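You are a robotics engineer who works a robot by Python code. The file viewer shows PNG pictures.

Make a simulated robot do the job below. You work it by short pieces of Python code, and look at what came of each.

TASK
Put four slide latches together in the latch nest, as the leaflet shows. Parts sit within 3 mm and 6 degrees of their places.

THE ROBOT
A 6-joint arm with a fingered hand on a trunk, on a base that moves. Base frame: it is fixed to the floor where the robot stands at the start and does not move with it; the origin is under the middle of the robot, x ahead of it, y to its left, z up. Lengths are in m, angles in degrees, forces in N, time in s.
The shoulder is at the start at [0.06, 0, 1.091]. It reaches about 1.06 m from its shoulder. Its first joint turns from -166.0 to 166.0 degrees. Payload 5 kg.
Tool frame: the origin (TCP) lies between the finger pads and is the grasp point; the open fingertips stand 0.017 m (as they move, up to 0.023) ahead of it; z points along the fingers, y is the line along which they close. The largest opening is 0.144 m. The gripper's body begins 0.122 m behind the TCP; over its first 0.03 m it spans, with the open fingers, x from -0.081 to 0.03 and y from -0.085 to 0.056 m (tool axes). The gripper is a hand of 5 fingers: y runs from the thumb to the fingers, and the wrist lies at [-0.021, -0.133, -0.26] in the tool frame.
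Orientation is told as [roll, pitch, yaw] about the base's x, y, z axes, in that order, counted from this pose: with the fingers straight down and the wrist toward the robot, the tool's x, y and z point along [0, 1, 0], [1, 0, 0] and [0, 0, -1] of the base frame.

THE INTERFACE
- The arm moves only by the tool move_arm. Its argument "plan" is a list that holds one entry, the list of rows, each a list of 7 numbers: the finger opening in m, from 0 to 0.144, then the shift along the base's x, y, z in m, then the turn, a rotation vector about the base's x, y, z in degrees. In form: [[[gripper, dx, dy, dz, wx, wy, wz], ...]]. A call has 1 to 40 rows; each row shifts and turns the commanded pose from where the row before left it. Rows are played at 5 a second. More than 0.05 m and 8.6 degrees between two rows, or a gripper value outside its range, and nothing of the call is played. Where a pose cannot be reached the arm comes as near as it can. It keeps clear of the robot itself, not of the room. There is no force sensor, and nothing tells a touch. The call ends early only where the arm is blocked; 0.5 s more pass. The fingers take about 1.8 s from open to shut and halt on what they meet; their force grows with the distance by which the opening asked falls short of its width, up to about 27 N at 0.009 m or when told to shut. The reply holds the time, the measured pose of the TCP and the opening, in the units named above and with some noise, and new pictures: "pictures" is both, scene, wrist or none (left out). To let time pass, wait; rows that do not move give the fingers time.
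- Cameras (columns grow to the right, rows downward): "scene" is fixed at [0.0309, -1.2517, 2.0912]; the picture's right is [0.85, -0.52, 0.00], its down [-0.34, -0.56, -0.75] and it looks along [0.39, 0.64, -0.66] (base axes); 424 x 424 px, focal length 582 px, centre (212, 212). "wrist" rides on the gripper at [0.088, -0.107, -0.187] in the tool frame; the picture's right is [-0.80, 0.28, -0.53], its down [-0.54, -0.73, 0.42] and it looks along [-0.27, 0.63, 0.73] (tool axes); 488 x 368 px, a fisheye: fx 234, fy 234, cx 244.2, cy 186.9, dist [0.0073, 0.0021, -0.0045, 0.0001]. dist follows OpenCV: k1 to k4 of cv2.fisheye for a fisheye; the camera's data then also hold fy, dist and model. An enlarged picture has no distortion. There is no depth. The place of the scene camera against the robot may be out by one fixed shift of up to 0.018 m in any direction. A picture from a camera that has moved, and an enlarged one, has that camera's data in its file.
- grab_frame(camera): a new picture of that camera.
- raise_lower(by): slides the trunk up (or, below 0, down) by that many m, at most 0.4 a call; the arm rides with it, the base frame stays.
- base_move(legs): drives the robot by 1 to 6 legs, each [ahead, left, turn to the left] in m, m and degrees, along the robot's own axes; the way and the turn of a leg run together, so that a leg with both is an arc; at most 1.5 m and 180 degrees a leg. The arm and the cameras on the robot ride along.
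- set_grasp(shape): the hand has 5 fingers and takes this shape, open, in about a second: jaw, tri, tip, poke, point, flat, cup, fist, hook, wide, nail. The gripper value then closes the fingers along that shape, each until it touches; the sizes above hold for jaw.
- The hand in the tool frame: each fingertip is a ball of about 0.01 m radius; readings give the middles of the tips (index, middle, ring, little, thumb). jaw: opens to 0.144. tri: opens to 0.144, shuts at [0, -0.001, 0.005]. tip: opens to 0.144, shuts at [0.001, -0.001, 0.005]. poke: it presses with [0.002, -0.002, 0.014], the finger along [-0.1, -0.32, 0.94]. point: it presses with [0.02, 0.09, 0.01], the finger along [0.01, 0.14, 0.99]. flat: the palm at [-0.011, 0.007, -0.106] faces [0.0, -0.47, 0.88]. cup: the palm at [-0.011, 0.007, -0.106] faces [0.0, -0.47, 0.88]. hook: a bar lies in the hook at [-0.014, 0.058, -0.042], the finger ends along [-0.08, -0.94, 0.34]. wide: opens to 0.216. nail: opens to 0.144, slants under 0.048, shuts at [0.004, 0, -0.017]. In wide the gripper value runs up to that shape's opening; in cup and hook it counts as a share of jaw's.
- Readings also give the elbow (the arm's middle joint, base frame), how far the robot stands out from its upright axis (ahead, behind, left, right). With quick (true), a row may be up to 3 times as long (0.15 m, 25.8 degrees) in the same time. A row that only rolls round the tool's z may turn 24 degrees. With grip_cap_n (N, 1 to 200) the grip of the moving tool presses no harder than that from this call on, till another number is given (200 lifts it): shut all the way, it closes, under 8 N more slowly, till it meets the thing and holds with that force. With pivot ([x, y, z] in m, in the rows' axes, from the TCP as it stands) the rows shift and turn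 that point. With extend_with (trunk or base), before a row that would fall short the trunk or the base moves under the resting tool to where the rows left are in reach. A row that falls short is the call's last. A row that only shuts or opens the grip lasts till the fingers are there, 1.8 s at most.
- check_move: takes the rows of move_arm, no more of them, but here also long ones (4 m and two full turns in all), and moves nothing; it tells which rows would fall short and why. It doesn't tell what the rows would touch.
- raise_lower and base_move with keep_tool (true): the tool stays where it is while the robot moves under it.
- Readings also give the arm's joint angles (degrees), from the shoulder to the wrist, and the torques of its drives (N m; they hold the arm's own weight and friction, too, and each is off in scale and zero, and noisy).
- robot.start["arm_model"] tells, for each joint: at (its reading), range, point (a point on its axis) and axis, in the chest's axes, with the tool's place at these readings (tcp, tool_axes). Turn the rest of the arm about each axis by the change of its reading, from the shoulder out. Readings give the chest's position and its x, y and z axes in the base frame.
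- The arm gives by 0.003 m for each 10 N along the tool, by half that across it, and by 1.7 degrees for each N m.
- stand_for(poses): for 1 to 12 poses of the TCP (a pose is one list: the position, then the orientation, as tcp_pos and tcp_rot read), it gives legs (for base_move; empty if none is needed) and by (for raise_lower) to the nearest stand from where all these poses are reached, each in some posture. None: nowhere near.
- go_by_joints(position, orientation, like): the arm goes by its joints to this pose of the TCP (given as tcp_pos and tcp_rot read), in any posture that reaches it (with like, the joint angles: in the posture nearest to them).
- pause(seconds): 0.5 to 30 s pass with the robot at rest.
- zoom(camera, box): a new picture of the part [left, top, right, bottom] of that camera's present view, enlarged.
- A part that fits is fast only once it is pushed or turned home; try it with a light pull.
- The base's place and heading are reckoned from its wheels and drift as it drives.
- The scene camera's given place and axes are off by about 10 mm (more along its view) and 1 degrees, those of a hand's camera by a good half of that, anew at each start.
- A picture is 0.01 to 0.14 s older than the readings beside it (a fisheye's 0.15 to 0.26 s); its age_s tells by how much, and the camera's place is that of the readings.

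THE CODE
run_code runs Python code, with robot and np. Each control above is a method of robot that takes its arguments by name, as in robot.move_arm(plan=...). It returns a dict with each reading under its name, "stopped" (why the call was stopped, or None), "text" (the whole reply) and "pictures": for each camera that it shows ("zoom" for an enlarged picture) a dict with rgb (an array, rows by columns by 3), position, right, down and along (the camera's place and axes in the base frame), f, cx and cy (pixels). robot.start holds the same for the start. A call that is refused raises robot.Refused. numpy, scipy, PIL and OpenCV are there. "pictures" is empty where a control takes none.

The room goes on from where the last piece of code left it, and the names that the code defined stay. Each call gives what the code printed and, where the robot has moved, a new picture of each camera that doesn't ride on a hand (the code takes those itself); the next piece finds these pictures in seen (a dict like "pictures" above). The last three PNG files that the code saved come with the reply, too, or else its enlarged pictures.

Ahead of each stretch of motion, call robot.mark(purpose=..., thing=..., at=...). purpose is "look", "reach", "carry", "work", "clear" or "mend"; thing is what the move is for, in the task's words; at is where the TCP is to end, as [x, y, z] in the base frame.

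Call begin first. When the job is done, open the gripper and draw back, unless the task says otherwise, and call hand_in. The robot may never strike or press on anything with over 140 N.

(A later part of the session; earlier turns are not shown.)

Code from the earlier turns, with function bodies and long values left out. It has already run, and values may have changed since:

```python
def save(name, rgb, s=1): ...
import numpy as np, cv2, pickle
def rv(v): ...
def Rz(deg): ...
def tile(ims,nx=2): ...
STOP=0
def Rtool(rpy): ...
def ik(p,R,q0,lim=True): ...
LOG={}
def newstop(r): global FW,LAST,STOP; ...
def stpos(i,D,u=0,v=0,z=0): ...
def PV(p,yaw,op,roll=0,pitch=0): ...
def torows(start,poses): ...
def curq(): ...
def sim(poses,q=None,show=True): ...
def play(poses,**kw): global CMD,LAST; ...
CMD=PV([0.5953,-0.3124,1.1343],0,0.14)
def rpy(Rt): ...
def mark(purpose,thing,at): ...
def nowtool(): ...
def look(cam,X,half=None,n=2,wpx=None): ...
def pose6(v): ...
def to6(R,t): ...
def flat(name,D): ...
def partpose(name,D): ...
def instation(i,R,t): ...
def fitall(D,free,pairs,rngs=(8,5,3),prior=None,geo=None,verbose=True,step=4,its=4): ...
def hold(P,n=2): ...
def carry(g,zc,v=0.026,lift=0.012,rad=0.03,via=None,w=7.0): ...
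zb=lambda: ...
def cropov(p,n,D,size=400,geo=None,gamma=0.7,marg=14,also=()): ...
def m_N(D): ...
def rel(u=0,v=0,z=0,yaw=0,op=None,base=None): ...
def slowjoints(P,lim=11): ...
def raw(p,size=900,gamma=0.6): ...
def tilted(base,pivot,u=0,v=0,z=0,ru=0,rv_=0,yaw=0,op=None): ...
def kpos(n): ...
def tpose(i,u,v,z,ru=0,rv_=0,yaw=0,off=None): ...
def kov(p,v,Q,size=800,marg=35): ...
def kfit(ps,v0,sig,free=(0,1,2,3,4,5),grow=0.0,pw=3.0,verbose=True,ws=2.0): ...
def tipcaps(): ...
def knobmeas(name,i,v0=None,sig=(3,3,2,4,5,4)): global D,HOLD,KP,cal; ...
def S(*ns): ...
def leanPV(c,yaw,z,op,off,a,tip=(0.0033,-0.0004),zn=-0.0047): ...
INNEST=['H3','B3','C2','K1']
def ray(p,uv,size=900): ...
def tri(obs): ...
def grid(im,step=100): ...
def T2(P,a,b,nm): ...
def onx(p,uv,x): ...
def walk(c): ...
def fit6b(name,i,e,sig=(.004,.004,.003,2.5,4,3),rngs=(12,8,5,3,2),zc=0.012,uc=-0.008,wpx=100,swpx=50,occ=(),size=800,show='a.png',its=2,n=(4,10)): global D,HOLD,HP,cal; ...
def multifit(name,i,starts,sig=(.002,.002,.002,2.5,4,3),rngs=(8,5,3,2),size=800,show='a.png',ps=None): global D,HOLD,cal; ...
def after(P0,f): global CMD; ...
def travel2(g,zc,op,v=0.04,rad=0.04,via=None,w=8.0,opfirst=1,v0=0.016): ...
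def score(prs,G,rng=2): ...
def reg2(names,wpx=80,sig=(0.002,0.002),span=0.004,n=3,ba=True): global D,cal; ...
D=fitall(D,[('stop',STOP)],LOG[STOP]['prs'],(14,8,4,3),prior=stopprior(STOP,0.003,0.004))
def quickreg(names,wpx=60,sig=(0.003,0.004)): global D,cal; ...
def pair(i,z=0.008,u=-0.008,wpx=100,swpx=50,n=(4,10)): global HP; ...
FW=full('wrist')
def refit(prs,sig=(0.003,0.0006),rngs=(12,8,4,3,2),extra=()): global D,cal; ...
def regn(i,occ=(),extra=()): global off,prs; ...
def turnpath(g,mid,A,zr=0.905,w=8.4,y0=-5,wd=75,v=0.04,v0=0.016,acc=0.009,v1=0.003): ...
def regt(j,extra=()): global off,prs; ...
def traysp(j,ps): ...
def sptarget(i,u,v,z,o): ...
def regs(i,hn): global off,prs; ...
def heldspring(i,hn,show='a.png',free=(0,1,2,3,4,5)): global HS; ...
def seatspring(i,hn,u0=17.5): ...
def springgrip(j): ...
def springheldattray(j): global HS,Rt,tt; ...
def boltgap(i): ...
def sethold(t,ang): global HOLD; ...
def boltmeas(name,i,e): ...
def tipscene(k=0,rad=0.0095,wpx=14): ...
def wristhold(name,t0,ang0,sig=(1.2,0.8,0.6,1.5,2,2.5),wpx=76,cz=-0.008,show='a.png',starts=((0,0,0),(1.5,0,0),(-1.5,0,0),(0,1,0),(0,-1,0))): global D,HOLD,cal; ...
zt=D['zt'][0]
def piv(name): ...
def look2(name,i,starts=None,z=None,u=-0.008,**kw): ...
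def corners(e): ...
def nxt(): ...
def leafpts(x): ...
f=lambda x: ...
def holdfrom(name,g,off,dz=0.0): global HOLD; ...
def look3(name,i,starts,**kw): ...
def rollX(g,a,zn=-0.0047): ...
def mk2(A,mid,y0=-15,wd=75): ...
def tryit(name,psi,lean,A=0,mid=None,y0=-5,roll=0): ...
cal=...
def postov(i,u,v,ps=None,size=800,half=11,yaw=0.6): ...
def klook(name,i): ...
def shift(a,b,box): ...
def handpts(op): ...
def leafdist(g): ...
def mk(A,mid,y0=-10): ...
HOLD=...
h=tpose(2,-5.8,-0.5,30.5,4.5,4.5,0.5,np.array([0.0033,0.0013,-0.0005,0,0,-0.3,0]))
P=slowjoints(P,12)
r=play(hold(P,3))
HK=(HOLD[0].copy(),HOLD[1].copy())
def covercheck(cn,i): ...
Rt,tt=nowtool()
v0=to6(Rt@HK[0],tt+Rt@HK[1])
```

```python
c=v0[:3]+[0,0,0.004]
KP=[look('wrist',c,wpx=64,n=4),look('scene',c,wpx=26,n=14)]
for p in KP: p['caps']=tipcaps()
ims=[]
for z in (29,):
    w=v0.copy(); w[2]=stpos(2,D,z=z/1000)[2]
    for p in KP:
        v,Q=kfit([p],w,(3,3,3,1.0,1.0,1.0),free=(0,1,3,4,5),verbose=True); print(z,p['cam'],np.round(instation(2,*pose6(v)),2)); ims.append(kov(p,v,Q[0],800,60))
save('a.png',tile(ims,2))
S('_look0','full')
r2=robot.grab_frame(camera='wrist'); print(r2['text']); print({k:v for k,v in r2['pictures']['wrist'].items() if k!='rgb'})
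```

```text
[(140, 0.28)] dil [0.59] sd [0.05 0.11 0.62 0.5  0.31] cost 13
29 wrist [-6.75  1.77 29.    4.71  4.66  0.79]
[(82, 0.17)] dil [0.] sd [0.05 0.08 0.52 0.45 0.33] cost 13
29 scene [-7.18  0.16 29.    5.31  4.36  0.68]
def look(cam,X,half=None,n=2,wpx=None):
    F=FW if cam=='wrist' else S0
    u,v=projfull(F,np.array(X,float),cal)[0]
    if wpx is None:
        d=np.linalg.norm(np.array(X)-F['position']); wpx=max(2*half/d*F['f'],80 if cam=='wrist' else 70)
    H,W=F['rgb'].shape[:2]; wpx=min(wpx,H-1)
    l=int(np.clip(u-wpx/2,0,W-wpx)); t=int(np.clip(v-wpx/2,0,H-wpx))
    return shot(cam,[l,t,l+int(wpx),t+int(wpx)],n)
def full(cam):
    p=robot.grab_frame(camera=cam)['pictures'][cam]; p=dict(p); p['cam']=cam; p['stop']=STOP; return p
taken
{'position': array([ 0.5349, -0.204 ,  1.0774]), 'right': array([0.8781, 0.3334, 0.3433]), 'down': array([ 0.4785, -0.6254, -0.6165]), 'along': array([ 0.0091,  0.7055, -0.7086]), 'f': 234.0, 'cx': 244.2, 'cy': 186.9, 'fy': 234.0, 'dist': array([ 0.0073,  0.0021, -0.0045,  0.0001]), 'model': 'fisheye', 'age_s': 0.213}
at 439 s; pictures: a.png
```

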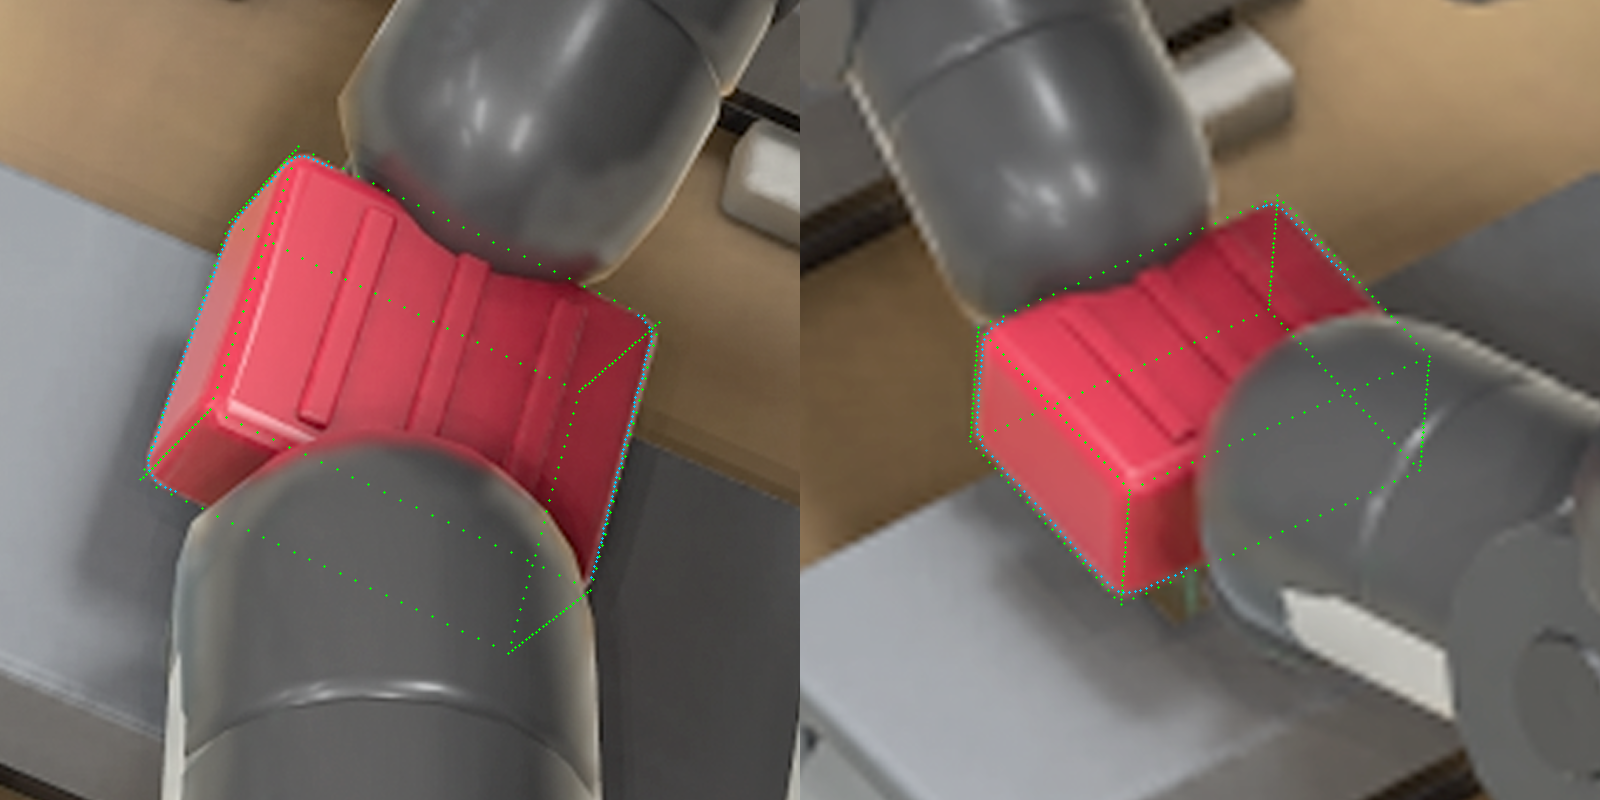

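```python
HOLD=HK; HOLD=(HK[0],HK[1]+[0,0.0003,0])
P=np.array([rel(0.9,-0.6,-0.9),rel(1.25,-0.85,-2.4),rel(1.25,-0.85,-3.6)]); P[:,6]=0
mark('carry','knob',P[-1]); r=play(hold(P,4)); newstop(r); print([LOG[s]['r']['joint torques'] for s in (STOP-1,STOP)])
def klook2(name,i,zs=None):
    global KP,D,cal
    Rt,tt=nowtool(); D['#'+name]=to6(Rt@HOLD[0],tt+Rt@HOLD[1]); regn(i,[name]); Rt,tt=nowtool(); v0=to6(Rt@HOLD[0],tt+Rt@HOLD[1]); e0=instation(i,*pose6(v0)); print('expected',np.round(e0,2))
    c=v0[:3]+[0,0,0.004]; KP=[look('wrist',c,wpx=64,n=4),look('scene',c,wpx=26,n=14)]; ims=[]; out=[]
    for p in KP:
        p['caps']=tipcaps(); v,Q=kfit([p],v0,(3,3,3,2,2,2),free=(0,1,3,4,5),verbose=False); out.append(instation(i,*pose6(v))); print(p['cam'],'at expected z',np.round(out[-1],2)); ims.append(kov(p,v,Q[0],800,90))
        if p['cam']=='wrist': D['#'+name]=v; cal=D
    save('b.png',tile(ims,2)); return out
klook2('K4',2)
```

```text
t 440.9 tcp-cmd mm [ 1.6  0.5 -1.7] rot [ 0.3 -0.3 -0. ] open 0.0114 tips [0.0036, 0.0145, -0.0162] [0.0033, -0.0189, -0.0173]
stop 160 tcp [0.5608, -0.0748, 0.8815] [14.7, -5.9, 95.4] open 0.0114 cam in tool [  86.2255 -105.8159 -189.3818]
[[1.04, -18.91, -0.11, -9.93, 1.34, 2.4, -0.16], [0.97, -19.83, -0.12, -9.42, 1.21, 2.33, -0.11]]
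score 0.48 stopcorr [-0.8 -1.  -2.2  1.4 -4.2  0.3] true-cmd [ 3.26  1.14 -1.86  0.08 -0.44 -0.09]
expected [-4.59 -1.25 25.56  4.95  4.57  0.73]
wrist at expected z [-4.8  -1.38 25.56  4.54  4.54  0.59]
scene at expected z [-4.48 -1.13 25.56  5.23  4.37  0.43]
at 441 s; pictures: scene, b.png
```

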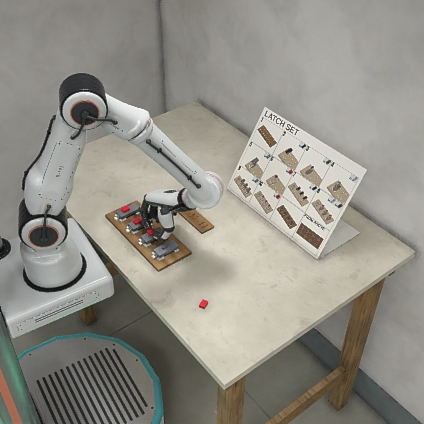

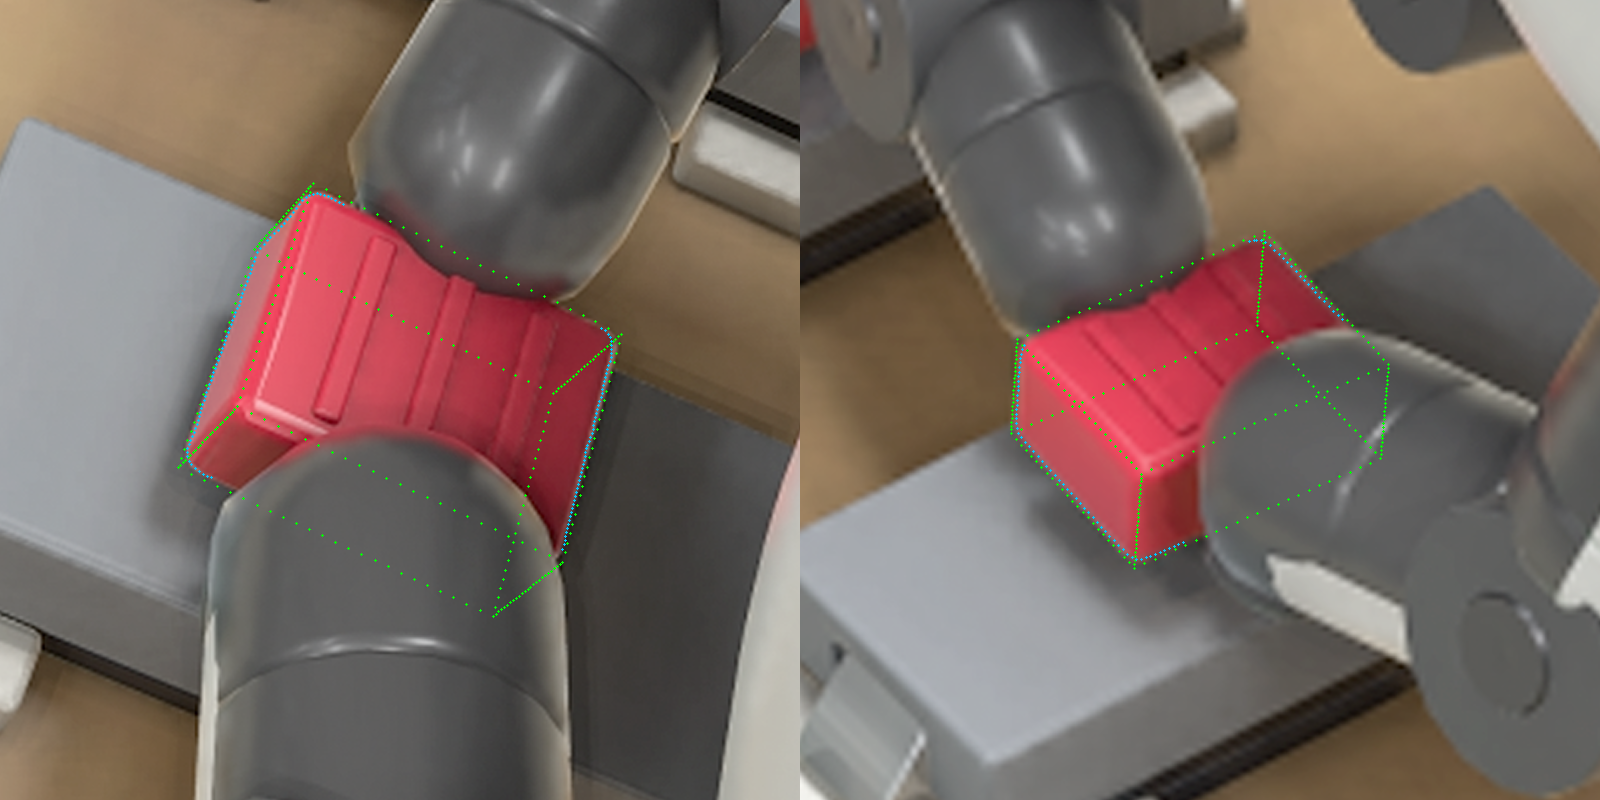

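```python
P=np.array([rel(-0.4,0.5,-0.8),rel(-0.7,0.8,-1.4),rel(-1.4,1.6,-1.8),rel(-2.2,2.3,-2.2),rel(-3.0,2.8,-2.7),rel(-3.5,2.9,-3.3)]); P[:,6]=0
mark('work','knob',P[-1]); r=play(hold(P,4)); newstop(r); print(r['joint torques'])
o=klook2('K4',2)
pw=look('wrist',stpos(2,D,u=-0.022,v=-0.002,z=0.016),wpx=75,n=4); save('a.png',raw(pw,900,0.55))
```

```text
t 443.0 tcp-cmd mm [ 2.7  1.8 -2.3] rot [ 0.3 -0.3 -0. ] open 0.0117 tips [0.004, 0.0151, -0.0153] [0.0044, -0.0206, -0.0177]
stop 161 tcp [0.5581, -0.071, 0.8776] [14.7, -5.9, 95.4] open 0.0117 cam in tool [  86.5254 -107.8291 -188.9986]
[0.71, -19.43, -0.08, -9.38, 1.19, 2.4, -0.1]
score 0.51 stopcorr [-1.3  0.1 -1.2  0.6 -3.1  0.5] true-cmd [ 3.76  1.17 -2.18  0.06 -0.34 -0.11]
expected [-7.59  1.64 21.94  4.85  4.55  0.7 ]
wrist at expected z [-7.99  1.24 21.94  4.27  3.95 -0.59]
scene at expected z [-8.17  1.14 21.94  3.69  3.98 -0.79]
at 443 s; pictures: scene, b.png, a.png
```

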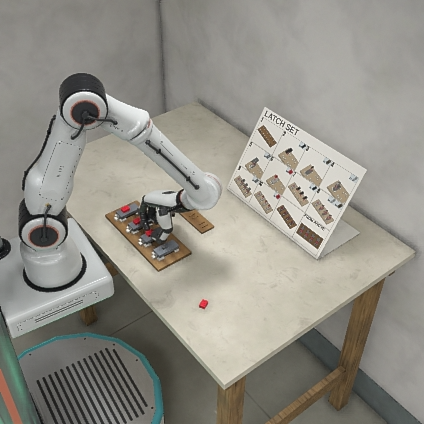

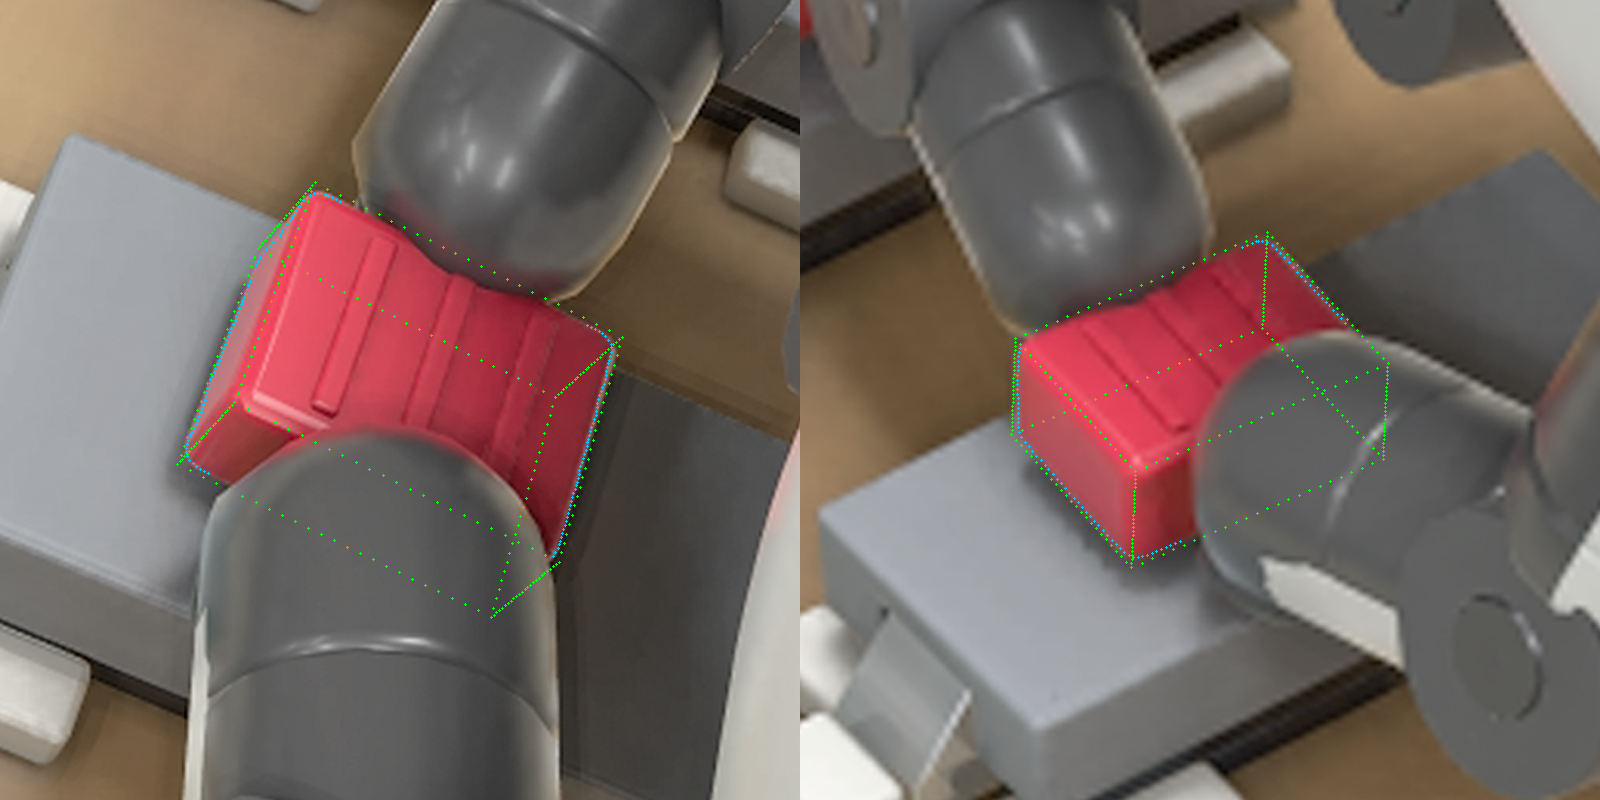

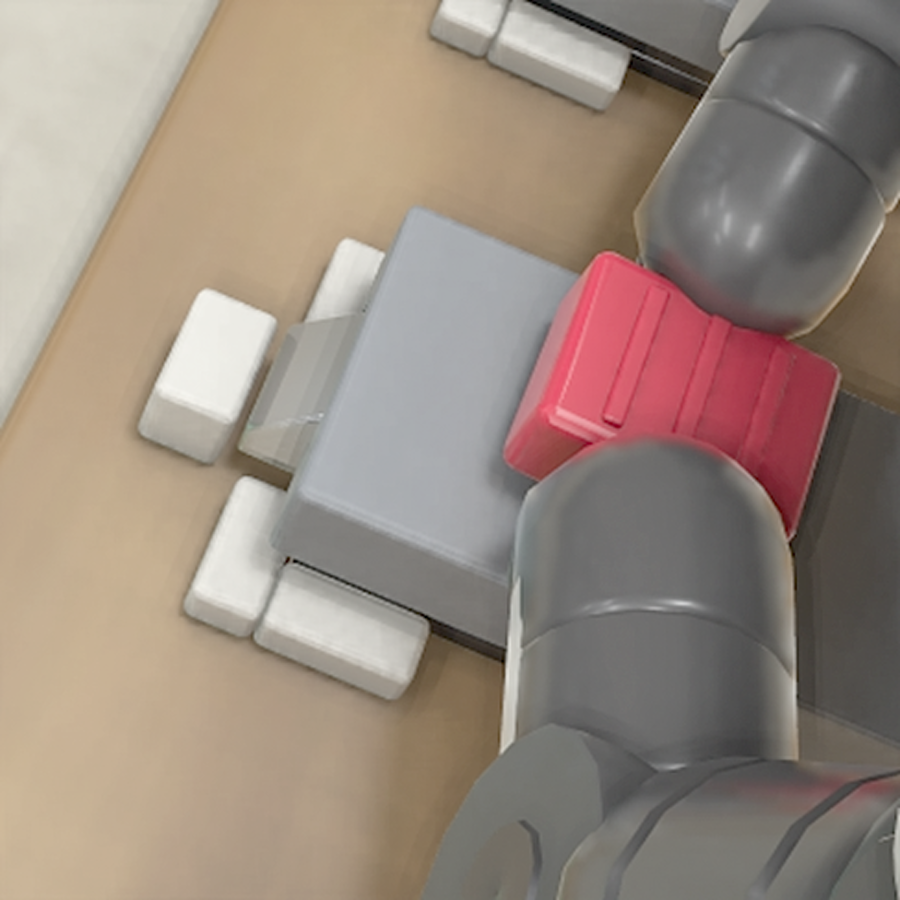

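```python
pv=piv('K4')+[0,0,0.0015]; B0=CMD.copy()
P=np.array([tilted(B0,pv,0.1,-0.1,-0.5,-2.0,-2.0),tilted(B0,pv,0.1,-0.3,-1.3,-3.9,-3.9,0.3),tilted(B0,pv,0.1,-0.4,-2.8,-4.5,-4.3,0.5),tilted(B0,pv,0.0,-0.4,-5.2,-4.5,-4.3,0.5),tilted(B0,pv,-0.1,-0.4,-7.6,-4.5,-4.3,0.5),tilted(B0,pv,-0.2,-0.4,-9.4,-4.5,-4.3,0.5)]); P[:,6]=0
mark('work','knob',P[-1]); r=play(hold(P,4),grip_cap_n=20); newstop(r); print(r['joint torques'])
HOLD=(HOLD[0],HOLD[1]+[0.0003,0,-0.001]); o=klook2('K4',2)
def ba(i): return raw(look('wrist',stpos(i,D,u=-0.022,v=-0.002,z=0.016),wpx=75,n=4),800,0.55),raw(look('scene',stpos(i,D,u=-0.015,z=0.014),wpx=28,n=12),800,0.55)
before,sb=ba(2); save('a.png',tile([before,sb],2))
```

```text
t 445.1 tcp-cmd mm [4.9 1.1 3.6] rot [-0.1 -0.  -0.2] open 0.0134 tips [0.0057, 0.0145, -0.0164] [0.0041, -0.0187, -0.0191]
stop 162 tcp [0.5607, -0.0725, 0.8741] [10.0, -1.1, 96.0] open 0.0134 cam in tool [  88.1187 -108.027  -186.5429]
[0.82, -14.33, -0.13, -6.76, 0.25, 0.62, -0.33]
score 0.61 stopcorr [-0.1  0.7  0.1 -0.7 -0.5  1.8] true-cmd [ 4.89  0.84  3.13 -0.28 -0.04 -0.24]
expected [-6.75  0.69 18.89 -0.04  0.    1.04]
wrist at expected z [-7.58  1.13 18.89 -1.03  0.89  1.94]
scene at expected z [-7.62  1.42 18.89 -1.05  0.24  1.6 ]
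at 445 s; pictures: scene, b.png, a.png
```

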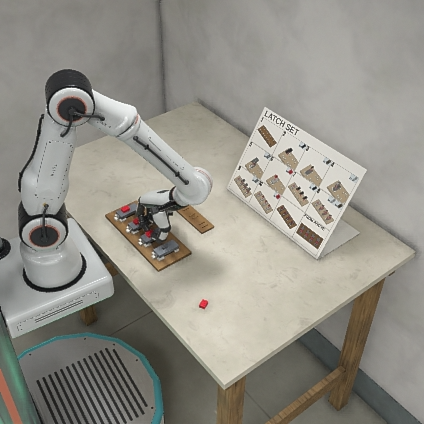

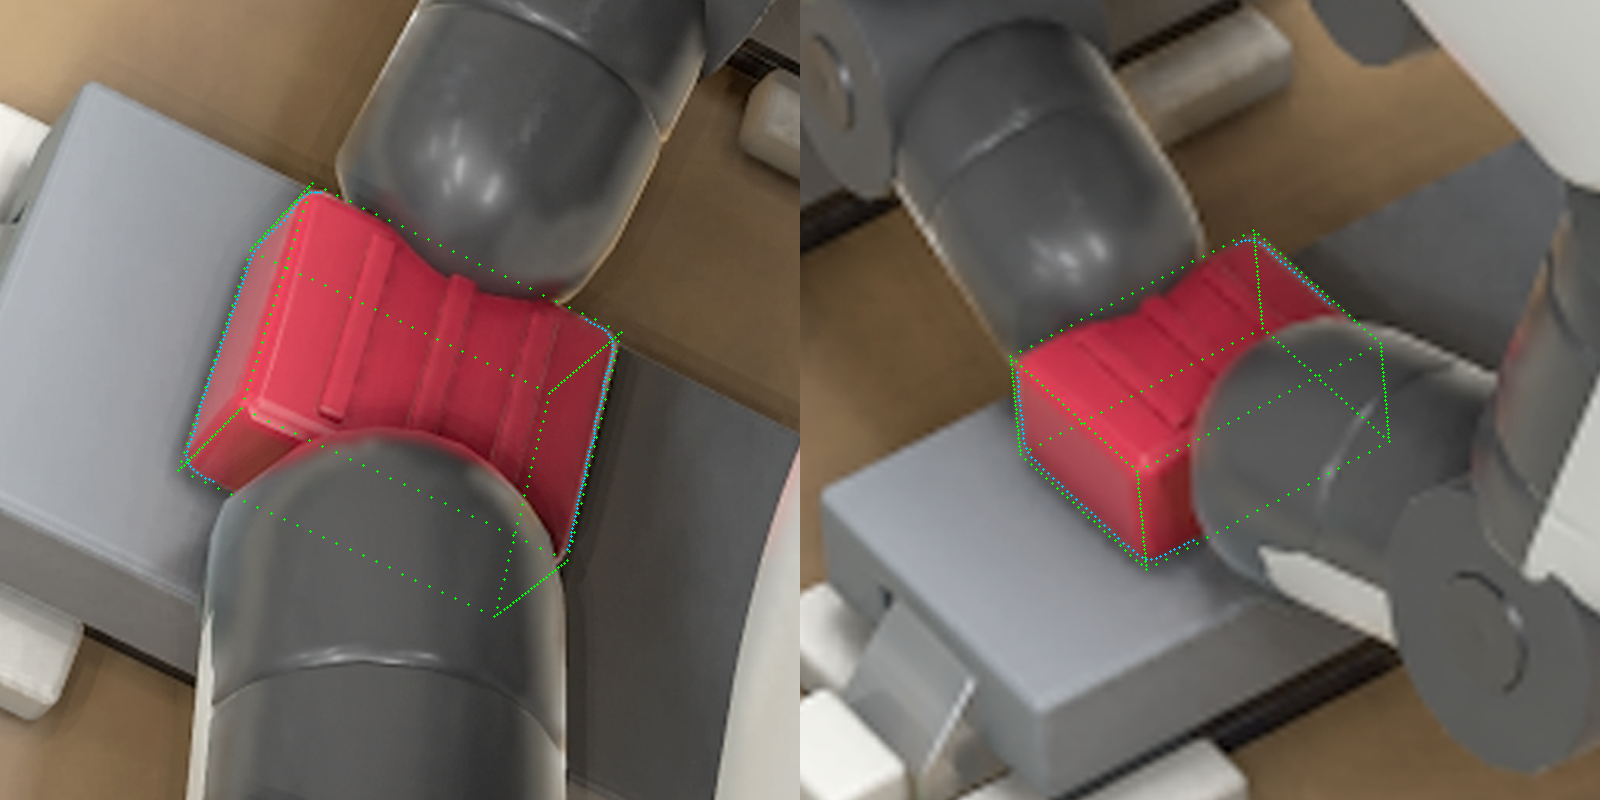

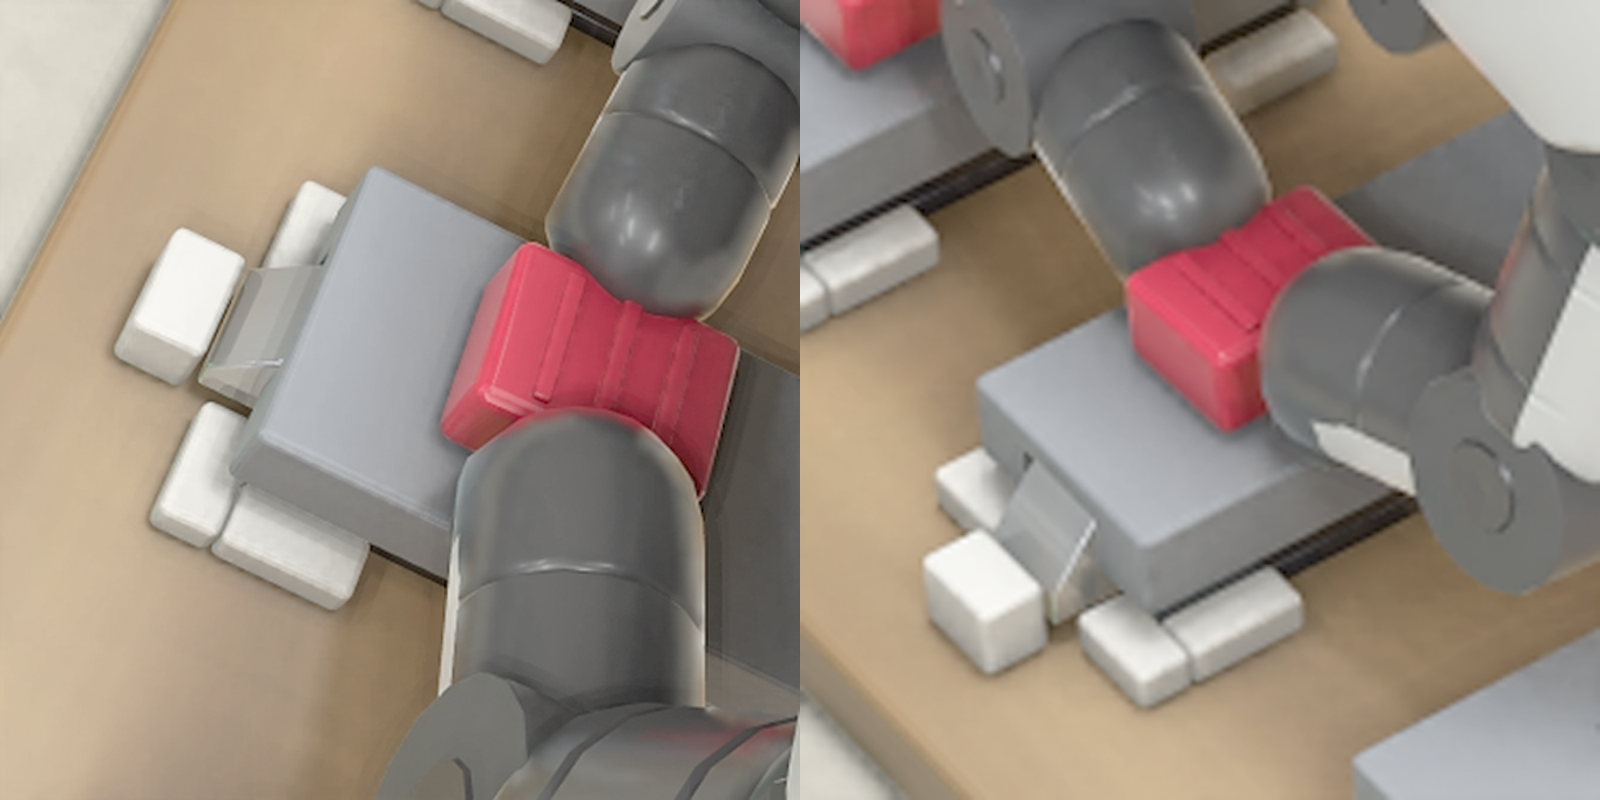

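```python
P=np.array([rel(0.2,0,2.5),rel(0.6,0,5.8),rel(0.8,0,8.0)]); P[:,6]=0
mark('work','knob',P[-1]); r=play(hold(P,4)); newstop(r); print(r['joint torques'])
o=klook2('K4',2)
aft,sa=ba(2); save('b.png',tile([before,sb,aft,sa],2))
for nm,b in dict(knobFN=(435,370,520,450),knobFF=(490,232,550,285),knobRF=(705,325,748,390),nose=(195,345,285,390),noseF=(240,255,330,290),coverFN=(240,410,300,470),coverFF=(345,155,410,215),stop=(110,220,200,330)).items(): print(nm,shift(before,aft,b))
for nm,b in dict(knobFN=(390,330,450,435),knobRF=(470,175,560,235),nose=(245,505,310,625),coverFN=(310,520,380,590),coverFF=(168,355,230,420),stop=(120,550,200,670)).items(): print('scene',nm,shift(sb,sa,b))
```

```text
t 446.6 tcp-cmd mm [ 2.3  1.2 -2. ] rot [-0.1  0.1 -0.1] open 0.0113 tips [0.0039, 0.0151, -0.0159] [0.0035, -0.019, -0.0181]
stop 163 tcp [0.5589, -0.0723, 0.8765] [10.0, -1.0, 96.1] open 0.0113 cam in tool [  87.0204 -108.0145 -187.4524]
[0.85, -18.04, -0.29, -10.02, 1.26, 2.2, -0.1]
score 0.65 stopcorr [ 0.6  0.2  1.1 -2.8  2.   0.3] true-cmd [ 3.04  0.52 -1.13  0.04  0.06 -0.09]
expected [-7.79  0.57 22.64 -0.13  0.33  1.2 ]
wrist at expected z [-8.64 -0.24 22.64 -0.8   0.97  0.68]
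scene at expected z [-9.09 -0.86 22.64 -0.24  0.31  0.51]
knobFN [-5.88 -2.1   0.84]
knobFF [-2.    0.33  0.59]
knobRF [-4.69  2.33  0.91]
nose [ 4.23 -6.54  0.76]
noseF [ 3.78 -4.76  0.66]
coverFN [0.11 3.57 0.93]
coverFF [1.73 7.78 0.94]
stop [-0.12  6.38  0.98]
scene knobFN [-3.96 -7.35  0.76]
scene knobRF [ 1.93 -6.03  0.78]
scene nose [ -5.12 -14.91   0.67]
scene coverFN [ 0.35 -3.56  0.88]
scene coverFF [ 3.76 -4.74  0.95]
scene stop [-0.01  0.02  0.99]
at 447 s; pictures: scene, b.png
```

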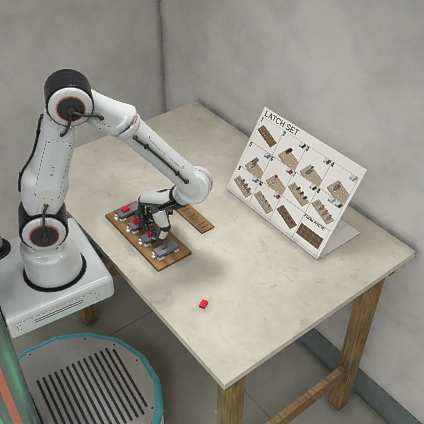

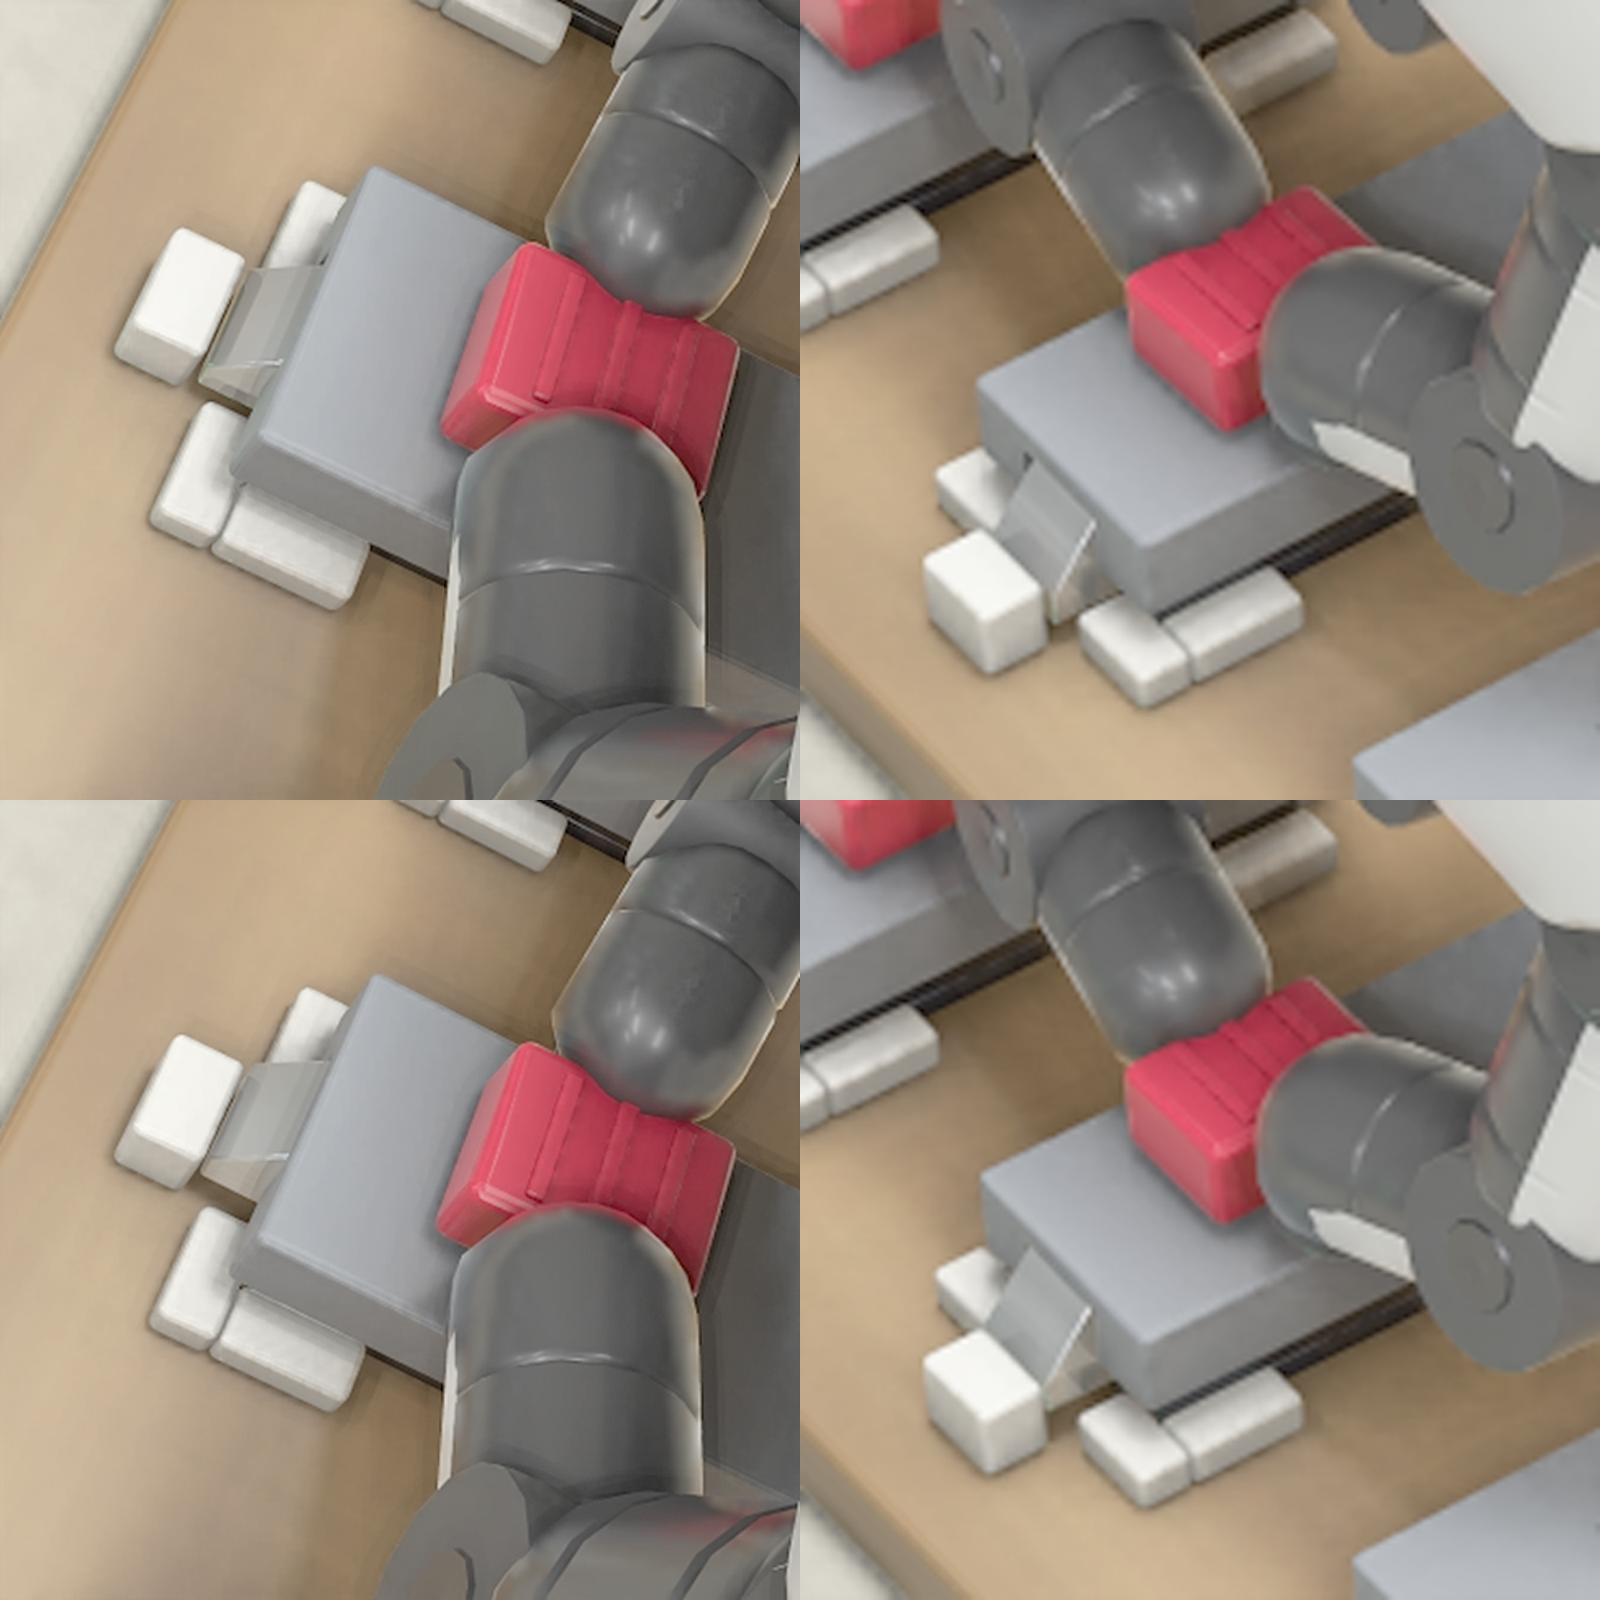

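```python
def simd(P,d,show=True):
    q=curq()
    for s in np.linspace(0,1,8)[1:]: q,_=ik(CMD[:3]+[0,0,d*s],Rtool(CMD[3:6]),q)
    P=P.copy(); P[:,2]+=d; return sim(P,q,show)
for d,lean,roll in ((0,-10,-3),(0,-14,-3),(0.08,-4,0),(0.12,0,0),(0.15,0,0),(0.18,0,0),(0.15,-4,0)):
    g=rollX(leanPV(kpos('K2'),-57.9,zt-0.005,0.026,np.zeros(7),lean),roll)
    for A in (15,25):
        P=turnpath(g,PV([0.66,-0.27,0.92],0,0),A,zr=zb()+0.045,y0=-20,v0=0.006); print(d,lean,roll,A,end=' '); simd(P,d)
```

```text
0 -10 -3 15 rows 26 ikerr 0.0 max step [ 3.  3.  3. 15.  5. 22.] end q [ 32.   4. 145. -89.  26.  93.] min [  17.   -5.  126.  -89.   23. -154.] max [ 35.  12. 145.  25.  83.  93.]
0 -10 -3 25 rows 27 ikerr 0.0 max step [ 3.  3.  4. 13.  5. 19.] end q [ 32.   4. 145. -89.  26.  93.] min [  17.   -5.  122.  -89.   26. -154.] max [ 35.  12. 145.  19.  83.  93.]
0 -14 -3 15 rows 27 ikerr 0.0 max step [ 3.  3.  2. 14.  5. 20.] end q [ 29.   5. 143. -88.  31.  89.] min [  17.   -4.  126.  -88.   24. -154.] max [ 34.  12. 143.  26.  83.  89.]
0 -14 -3 25 rows 27 ikerr 0.0 max step [ 3.  3.  3. 12.  5. 18.] end q [ 29.   5. 143. -88.  31.  89.] min [  17.   -4.  123.  -88.   30. -154.] max [ 32.  12. 143.  20.  83.  89.]
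0.08 -4 0 15 rows 26 ikerr 0.0 max step [ 3.  3.  3. 11.  5. 17.] end q [ 36. -12. 146. -61.  23.  64.] min [  17.  -18.  120.  -61.   23. -152.] max [ 39.   3. 146.  17.  96.  64.]
0.08 -4 0 25 rows 27 ikerr 0.0 max step [ 3.  3.  4. 11.  4. 15.] end q [ 36. -12. 146. -61.  23.  64.] min [  17.  -18.  117.  -61.   23. -152.] max [ 39.   3. 146.  11.  96.  64.]
0.12 0 0 15 rows 26 ikerr 0.0 max step [ 3.  3.  4.  9.  5. 14.] end q [ 39. -18. 145. -39.  24.  40.] min [  17.  -23.  116.  -39.   24. -152.] max [ 41.  -0. 145.  13. 103.  40.]
0.12 0 0 25 rows 27 ikerr 0.0 max step [ 3.  4.  5.  8.  5. 13.] end q [ 39. -18. 145. -39.  24.  40.] min [  17.  -23.  112.  -39.   24. -152.] max [ 41.   0. 145.   7. 103.  40.]
0.15 0 0 15 rows 26 ikerr 0.0 max step [ 3.  3.  4.  8.  5. 13.] end q [ 39. -21. 143. -34.  29.  32.] min [  17.  -25.  113.  -34.   29. -152.] max [ 41.  -2. 143.  10. 109.  32.]
0.15 0 0 25 rows 27 ikerr 0.0 max step [ 3.  4.  5.  7.  5. 12.] end q [ 39. -21. 143. -34.  29.  32.] min [  17.  -25.  109.  -34.   29. -152.] max [ 41.  -1. 143.   5. 109.  32.]
0.18 0 0 15 rows 26 ikerr 0.0 max step [ 3.  3.  3.  7.  5. 12.] end q [ 39. -24. 140. -31.  35.  26.] min [  17.  -26.  110.  -31.   35. -152.] max [ 41.  -3. 140.   7. 114.  26.]
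0.18 0 0 25 rows 27 ikerr 0.0 max step [ 3.  4.  4.  6.  5. 11.] end q [ 39. -24. 140. -31.  35.  26.] min [  17.  -26.  106.  -31.   35. -152.] max [ 41.  -2. 140.   2. 114.  26.]
0.15 -4 0 15 rows 26 ikerr 0.0 max step [ 3.  3.  3.  8.  5. 13.] end q [ 36. -20. 142. -43.  34.  38.] min [  17.  -24.  114.  -43.   34. -152.] max [ 39.  -3. 142.  10. 109.  38.]
0.15 -4 0 25 rows 27 ikerr 0.0 max step [ 3.  4.  4.  7.  4. 12.] end q [ 36. -20. 142. -43.  34.  38.] min [  17.  -24.  110.  -43.   34. -152.] max [ 39.  -2. 142.   5. 109.  38.]
at 447 s; pictures: none, as the robot has not moved
```

```python
def tpose2(i,u,v,z,ru=0,rv_=0,yaw=0,off=np.zeros(7),H=None):
    H=HOLD if H is None else H
    Rp=Rz(D['@N'][2])@Rz(yaw)@rv(np.radians([ru,rv_,0]))@Rz(180); Rt=Rp@H[0].T; e=rpy(Rt); e[2]=-84+(e[2]+84+180)%360-180
    return np.r_[stpos(i,D,u/1000,v/1000,z/1000)-Rt@H[1],e,0]-off
print(D['@K2'])
for lean,roll in ((-12,-2),(-14,-2),(-16,-1.5),(-16,-2)):
    g=rollX(leanPV(kpos('K2'),-57.9-2,zt-0.005,0.026,np.zeros(7),lean),roll); gh=g+[0,0,0.017,0,0,0,0]
    Rt=Rtool(g[3:6]); Rp=Rz(g[5]-90); H=(Rt.T@Rp,Rt.T@(kpos('K2')-g[:3]))
    P=turnpath(gh,PV([0.67,-0.26,0.92],0,0),24,zr=zb()+0.045,y0=-20,v0=0.006); print(lean,roll); P=np.r_[P,[g]]; Q,err=sim(P)
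    h=tpose2(3,-6.4,-1.1,30.5,5,5,0.3,H=H); h2=tpose2(3,-8,0,13,0,0,0.3,H=H); print('  ',np.round(h,3))
    P2=after(P,lambda:carry(h,zb()+0.038,v=0.028,rad=0.02))[len(P):]; Q2,err=sim(np.r_[P2,[h2]],Q[-1])
    ck=robot.check_move(plan=[torows(CMD,np.r_[P[::2],[gh],[g],P2[::2],[h],[h2]])]); print('  ',ck['text'][:200].split('\n')[0])
```

```text
[ 0.566  -0.3661 32.1141]
-12 -2
rows 28 ikerr 0.0 max step [ 3.  3.  3. 12.  5. 17.] end q [ 30.   5. 144. -90.  30.  94.] min [  16.   -5.  123.  -90.   29. -154.] max [ 32.  13. 144.  21.  83.  94.]
   [  0.563  -0.146   0.887 -17.038   6.942 -84.067   0.   ]
rows 17 ikerr 0.0 max step [ 5.  3.  4.  6.  6. 14.] end q [-12.   3. 141. -59.  69. 101.] min [-12.  -5. 136. -90.  30.  74.] max [ 30.   5. 144. -54.  74. 101.]
   every row is in reach
-14 -2
rows 28 ikerr 0.0 max step [ 3.  3.  3. 12.  5. 17.] end q [ 28.   6. 144. -89.  33.  92.] min [  16.   -4.  124.  -89.   30. -154.] max [ 31.  13. 144.  21.  83.  92.]
   [  0.563  -0.146   0.887 -19.039   6.927 -84.065   0.   ]
rows 17 ikerr 0.0 max step [ 5.  3.  4.  6.  6. 14.] end q [-12.   5. 140. -59.  71.  99.] min [-12.  -4. 135. -89.  33.  73.] max [ 28.   6. 144. -55.  76.  99.]
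   every row is in reach
-16 -1.5
rows 28 ikerr 0.0 max step [ 3.  3.  3. 11.  5. 17.] end q [ 27.   6. 143. -90.  36.  91.] min [  16.   -3.  124.  -90.   31. -154.] max [ 30.  13. 143.  22.  83.  91.]
   [  0.562  -0.146   0.887 -21.031   6.43  -84.021   0.   ]
rows 17 ikerr 0.0 max step [ 5.  3.  4.  5.  6. 14.] end q [-13.   6. 138. -59.  73.  97.] min [-13.  -3. 134. -90.  36.  74.] max [ 27.   6. 143. -55.  78.  97.]
   every row is in reach
-16 -2
rows 28 ikerr 0.0 max step [ 3.  3.  3. 11.  5. 17.] end q [ 27.   6. 143. -88.  36.  90.] min [  16.   -3.  124.  -88.   31. -154.] max [ 30.  13. 143.  22.  83.  90.]
   [  0.562  -0.146   0.887 -21.04    6.909 -84.064   0.   ]
rows 17 ikerr 0.0 max step [ 5.  3.  4.  5.  6. 14.] end q [-12.   6. 138. -59.  73.  97.] min [-12.  -2. 134. -88.  36.  73.] max [ 27.   6. 143. -55.  78.  97.]
   every row is in reach
at 447 s; pictures: scene
```

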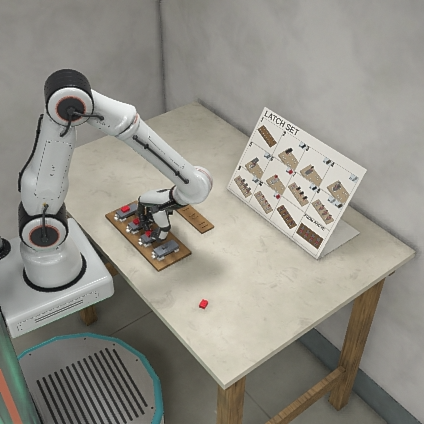

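```python
P0=np.array([rel(0.1,0,-1.0,op=0),rel(0.2,0,-1.9,op=0),rel(0.2,0,-1.9,op=0.026)])
mark('clear','knob',P0[-1]); r=play(P0)
D['#K4']=np.r_[stpos(2,D,-0.008,0.0008,0.0192),0,0,D['@N'][2]+0.7]; INNEST.append('K4')
offK=np.array([0.001,0.001,0,0,0,0,0])
gh=rollX(leanPV(kpos('K2'),-59.9,zt+0.013,0.026,offK,-14),-2)
P=slowjoints(turnpath(gh,PV([0.67,-0.26,0.92],0,0),24,zr=zb()+0.045,y0=-20,v0=0.006),12); Q,err=sim(P)
mark('reach','knob',gh); r=play(hold(P,4),grip_cap_n=10); newstop(r)
prs,off=reg2(['K2'],wpx=60)
save('a.png',tile([cropov(prs[0][0],'K2',D,800,marg=120),raw(look('scene',kpos('K2')+[0,0,0.02],wpx=60,n=4),800,0.7),raw(look('scene',stpos(1,D,v=-0.035),wpx=84,n=4),800),cv2.resize(FW['rgb'],(800,603))],2))
```

```text
t 448.5 tcp-cmd mm [ 2.   0.9 -2.3] rot [-0.1  0.1 -0.1] open 0.0283 tips [0.0027, 0.0242, -0.0153] [0.0027, -0.0289, -0.0172]
rows 29 ikerr 0.0 max step [ 3.  2.  2.  8.  5. 12.] end q [ 28.   2. 143. -84.  34.  85.] min [  16.   -4.  124.  -84.   30. -154.] max [ 31.  13. 143.  21.  83.  85.]
t 455.2 tcp-cmd mm [ 1.8  0.9 -3.1] rot [-0.1 -0.1 -0. ] open 0.0265 tips [0.0027, 0.0242, -0.0153] [0.0028, -0.0239, -0.0182]
stop 164 tcp [0.5632, -0.3686, 0.86] [-14.1, 1.8, -60.4] open 0.0265 cam in tool [  86.9249 -106.8127 -190.2331]
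scores [0.53, 0.45, 0.38, 0.31, 0.28, 0.25, 0.2, 0.2, 0.15]
stopcorr [-0.5  2.3 -0.1  1.6  1.2 -1.9] true-cmd [ 1.47  2.92 -0.29 -0.09 -0.21 -0.11]
at 455 s; pictures: scene, a.png
```

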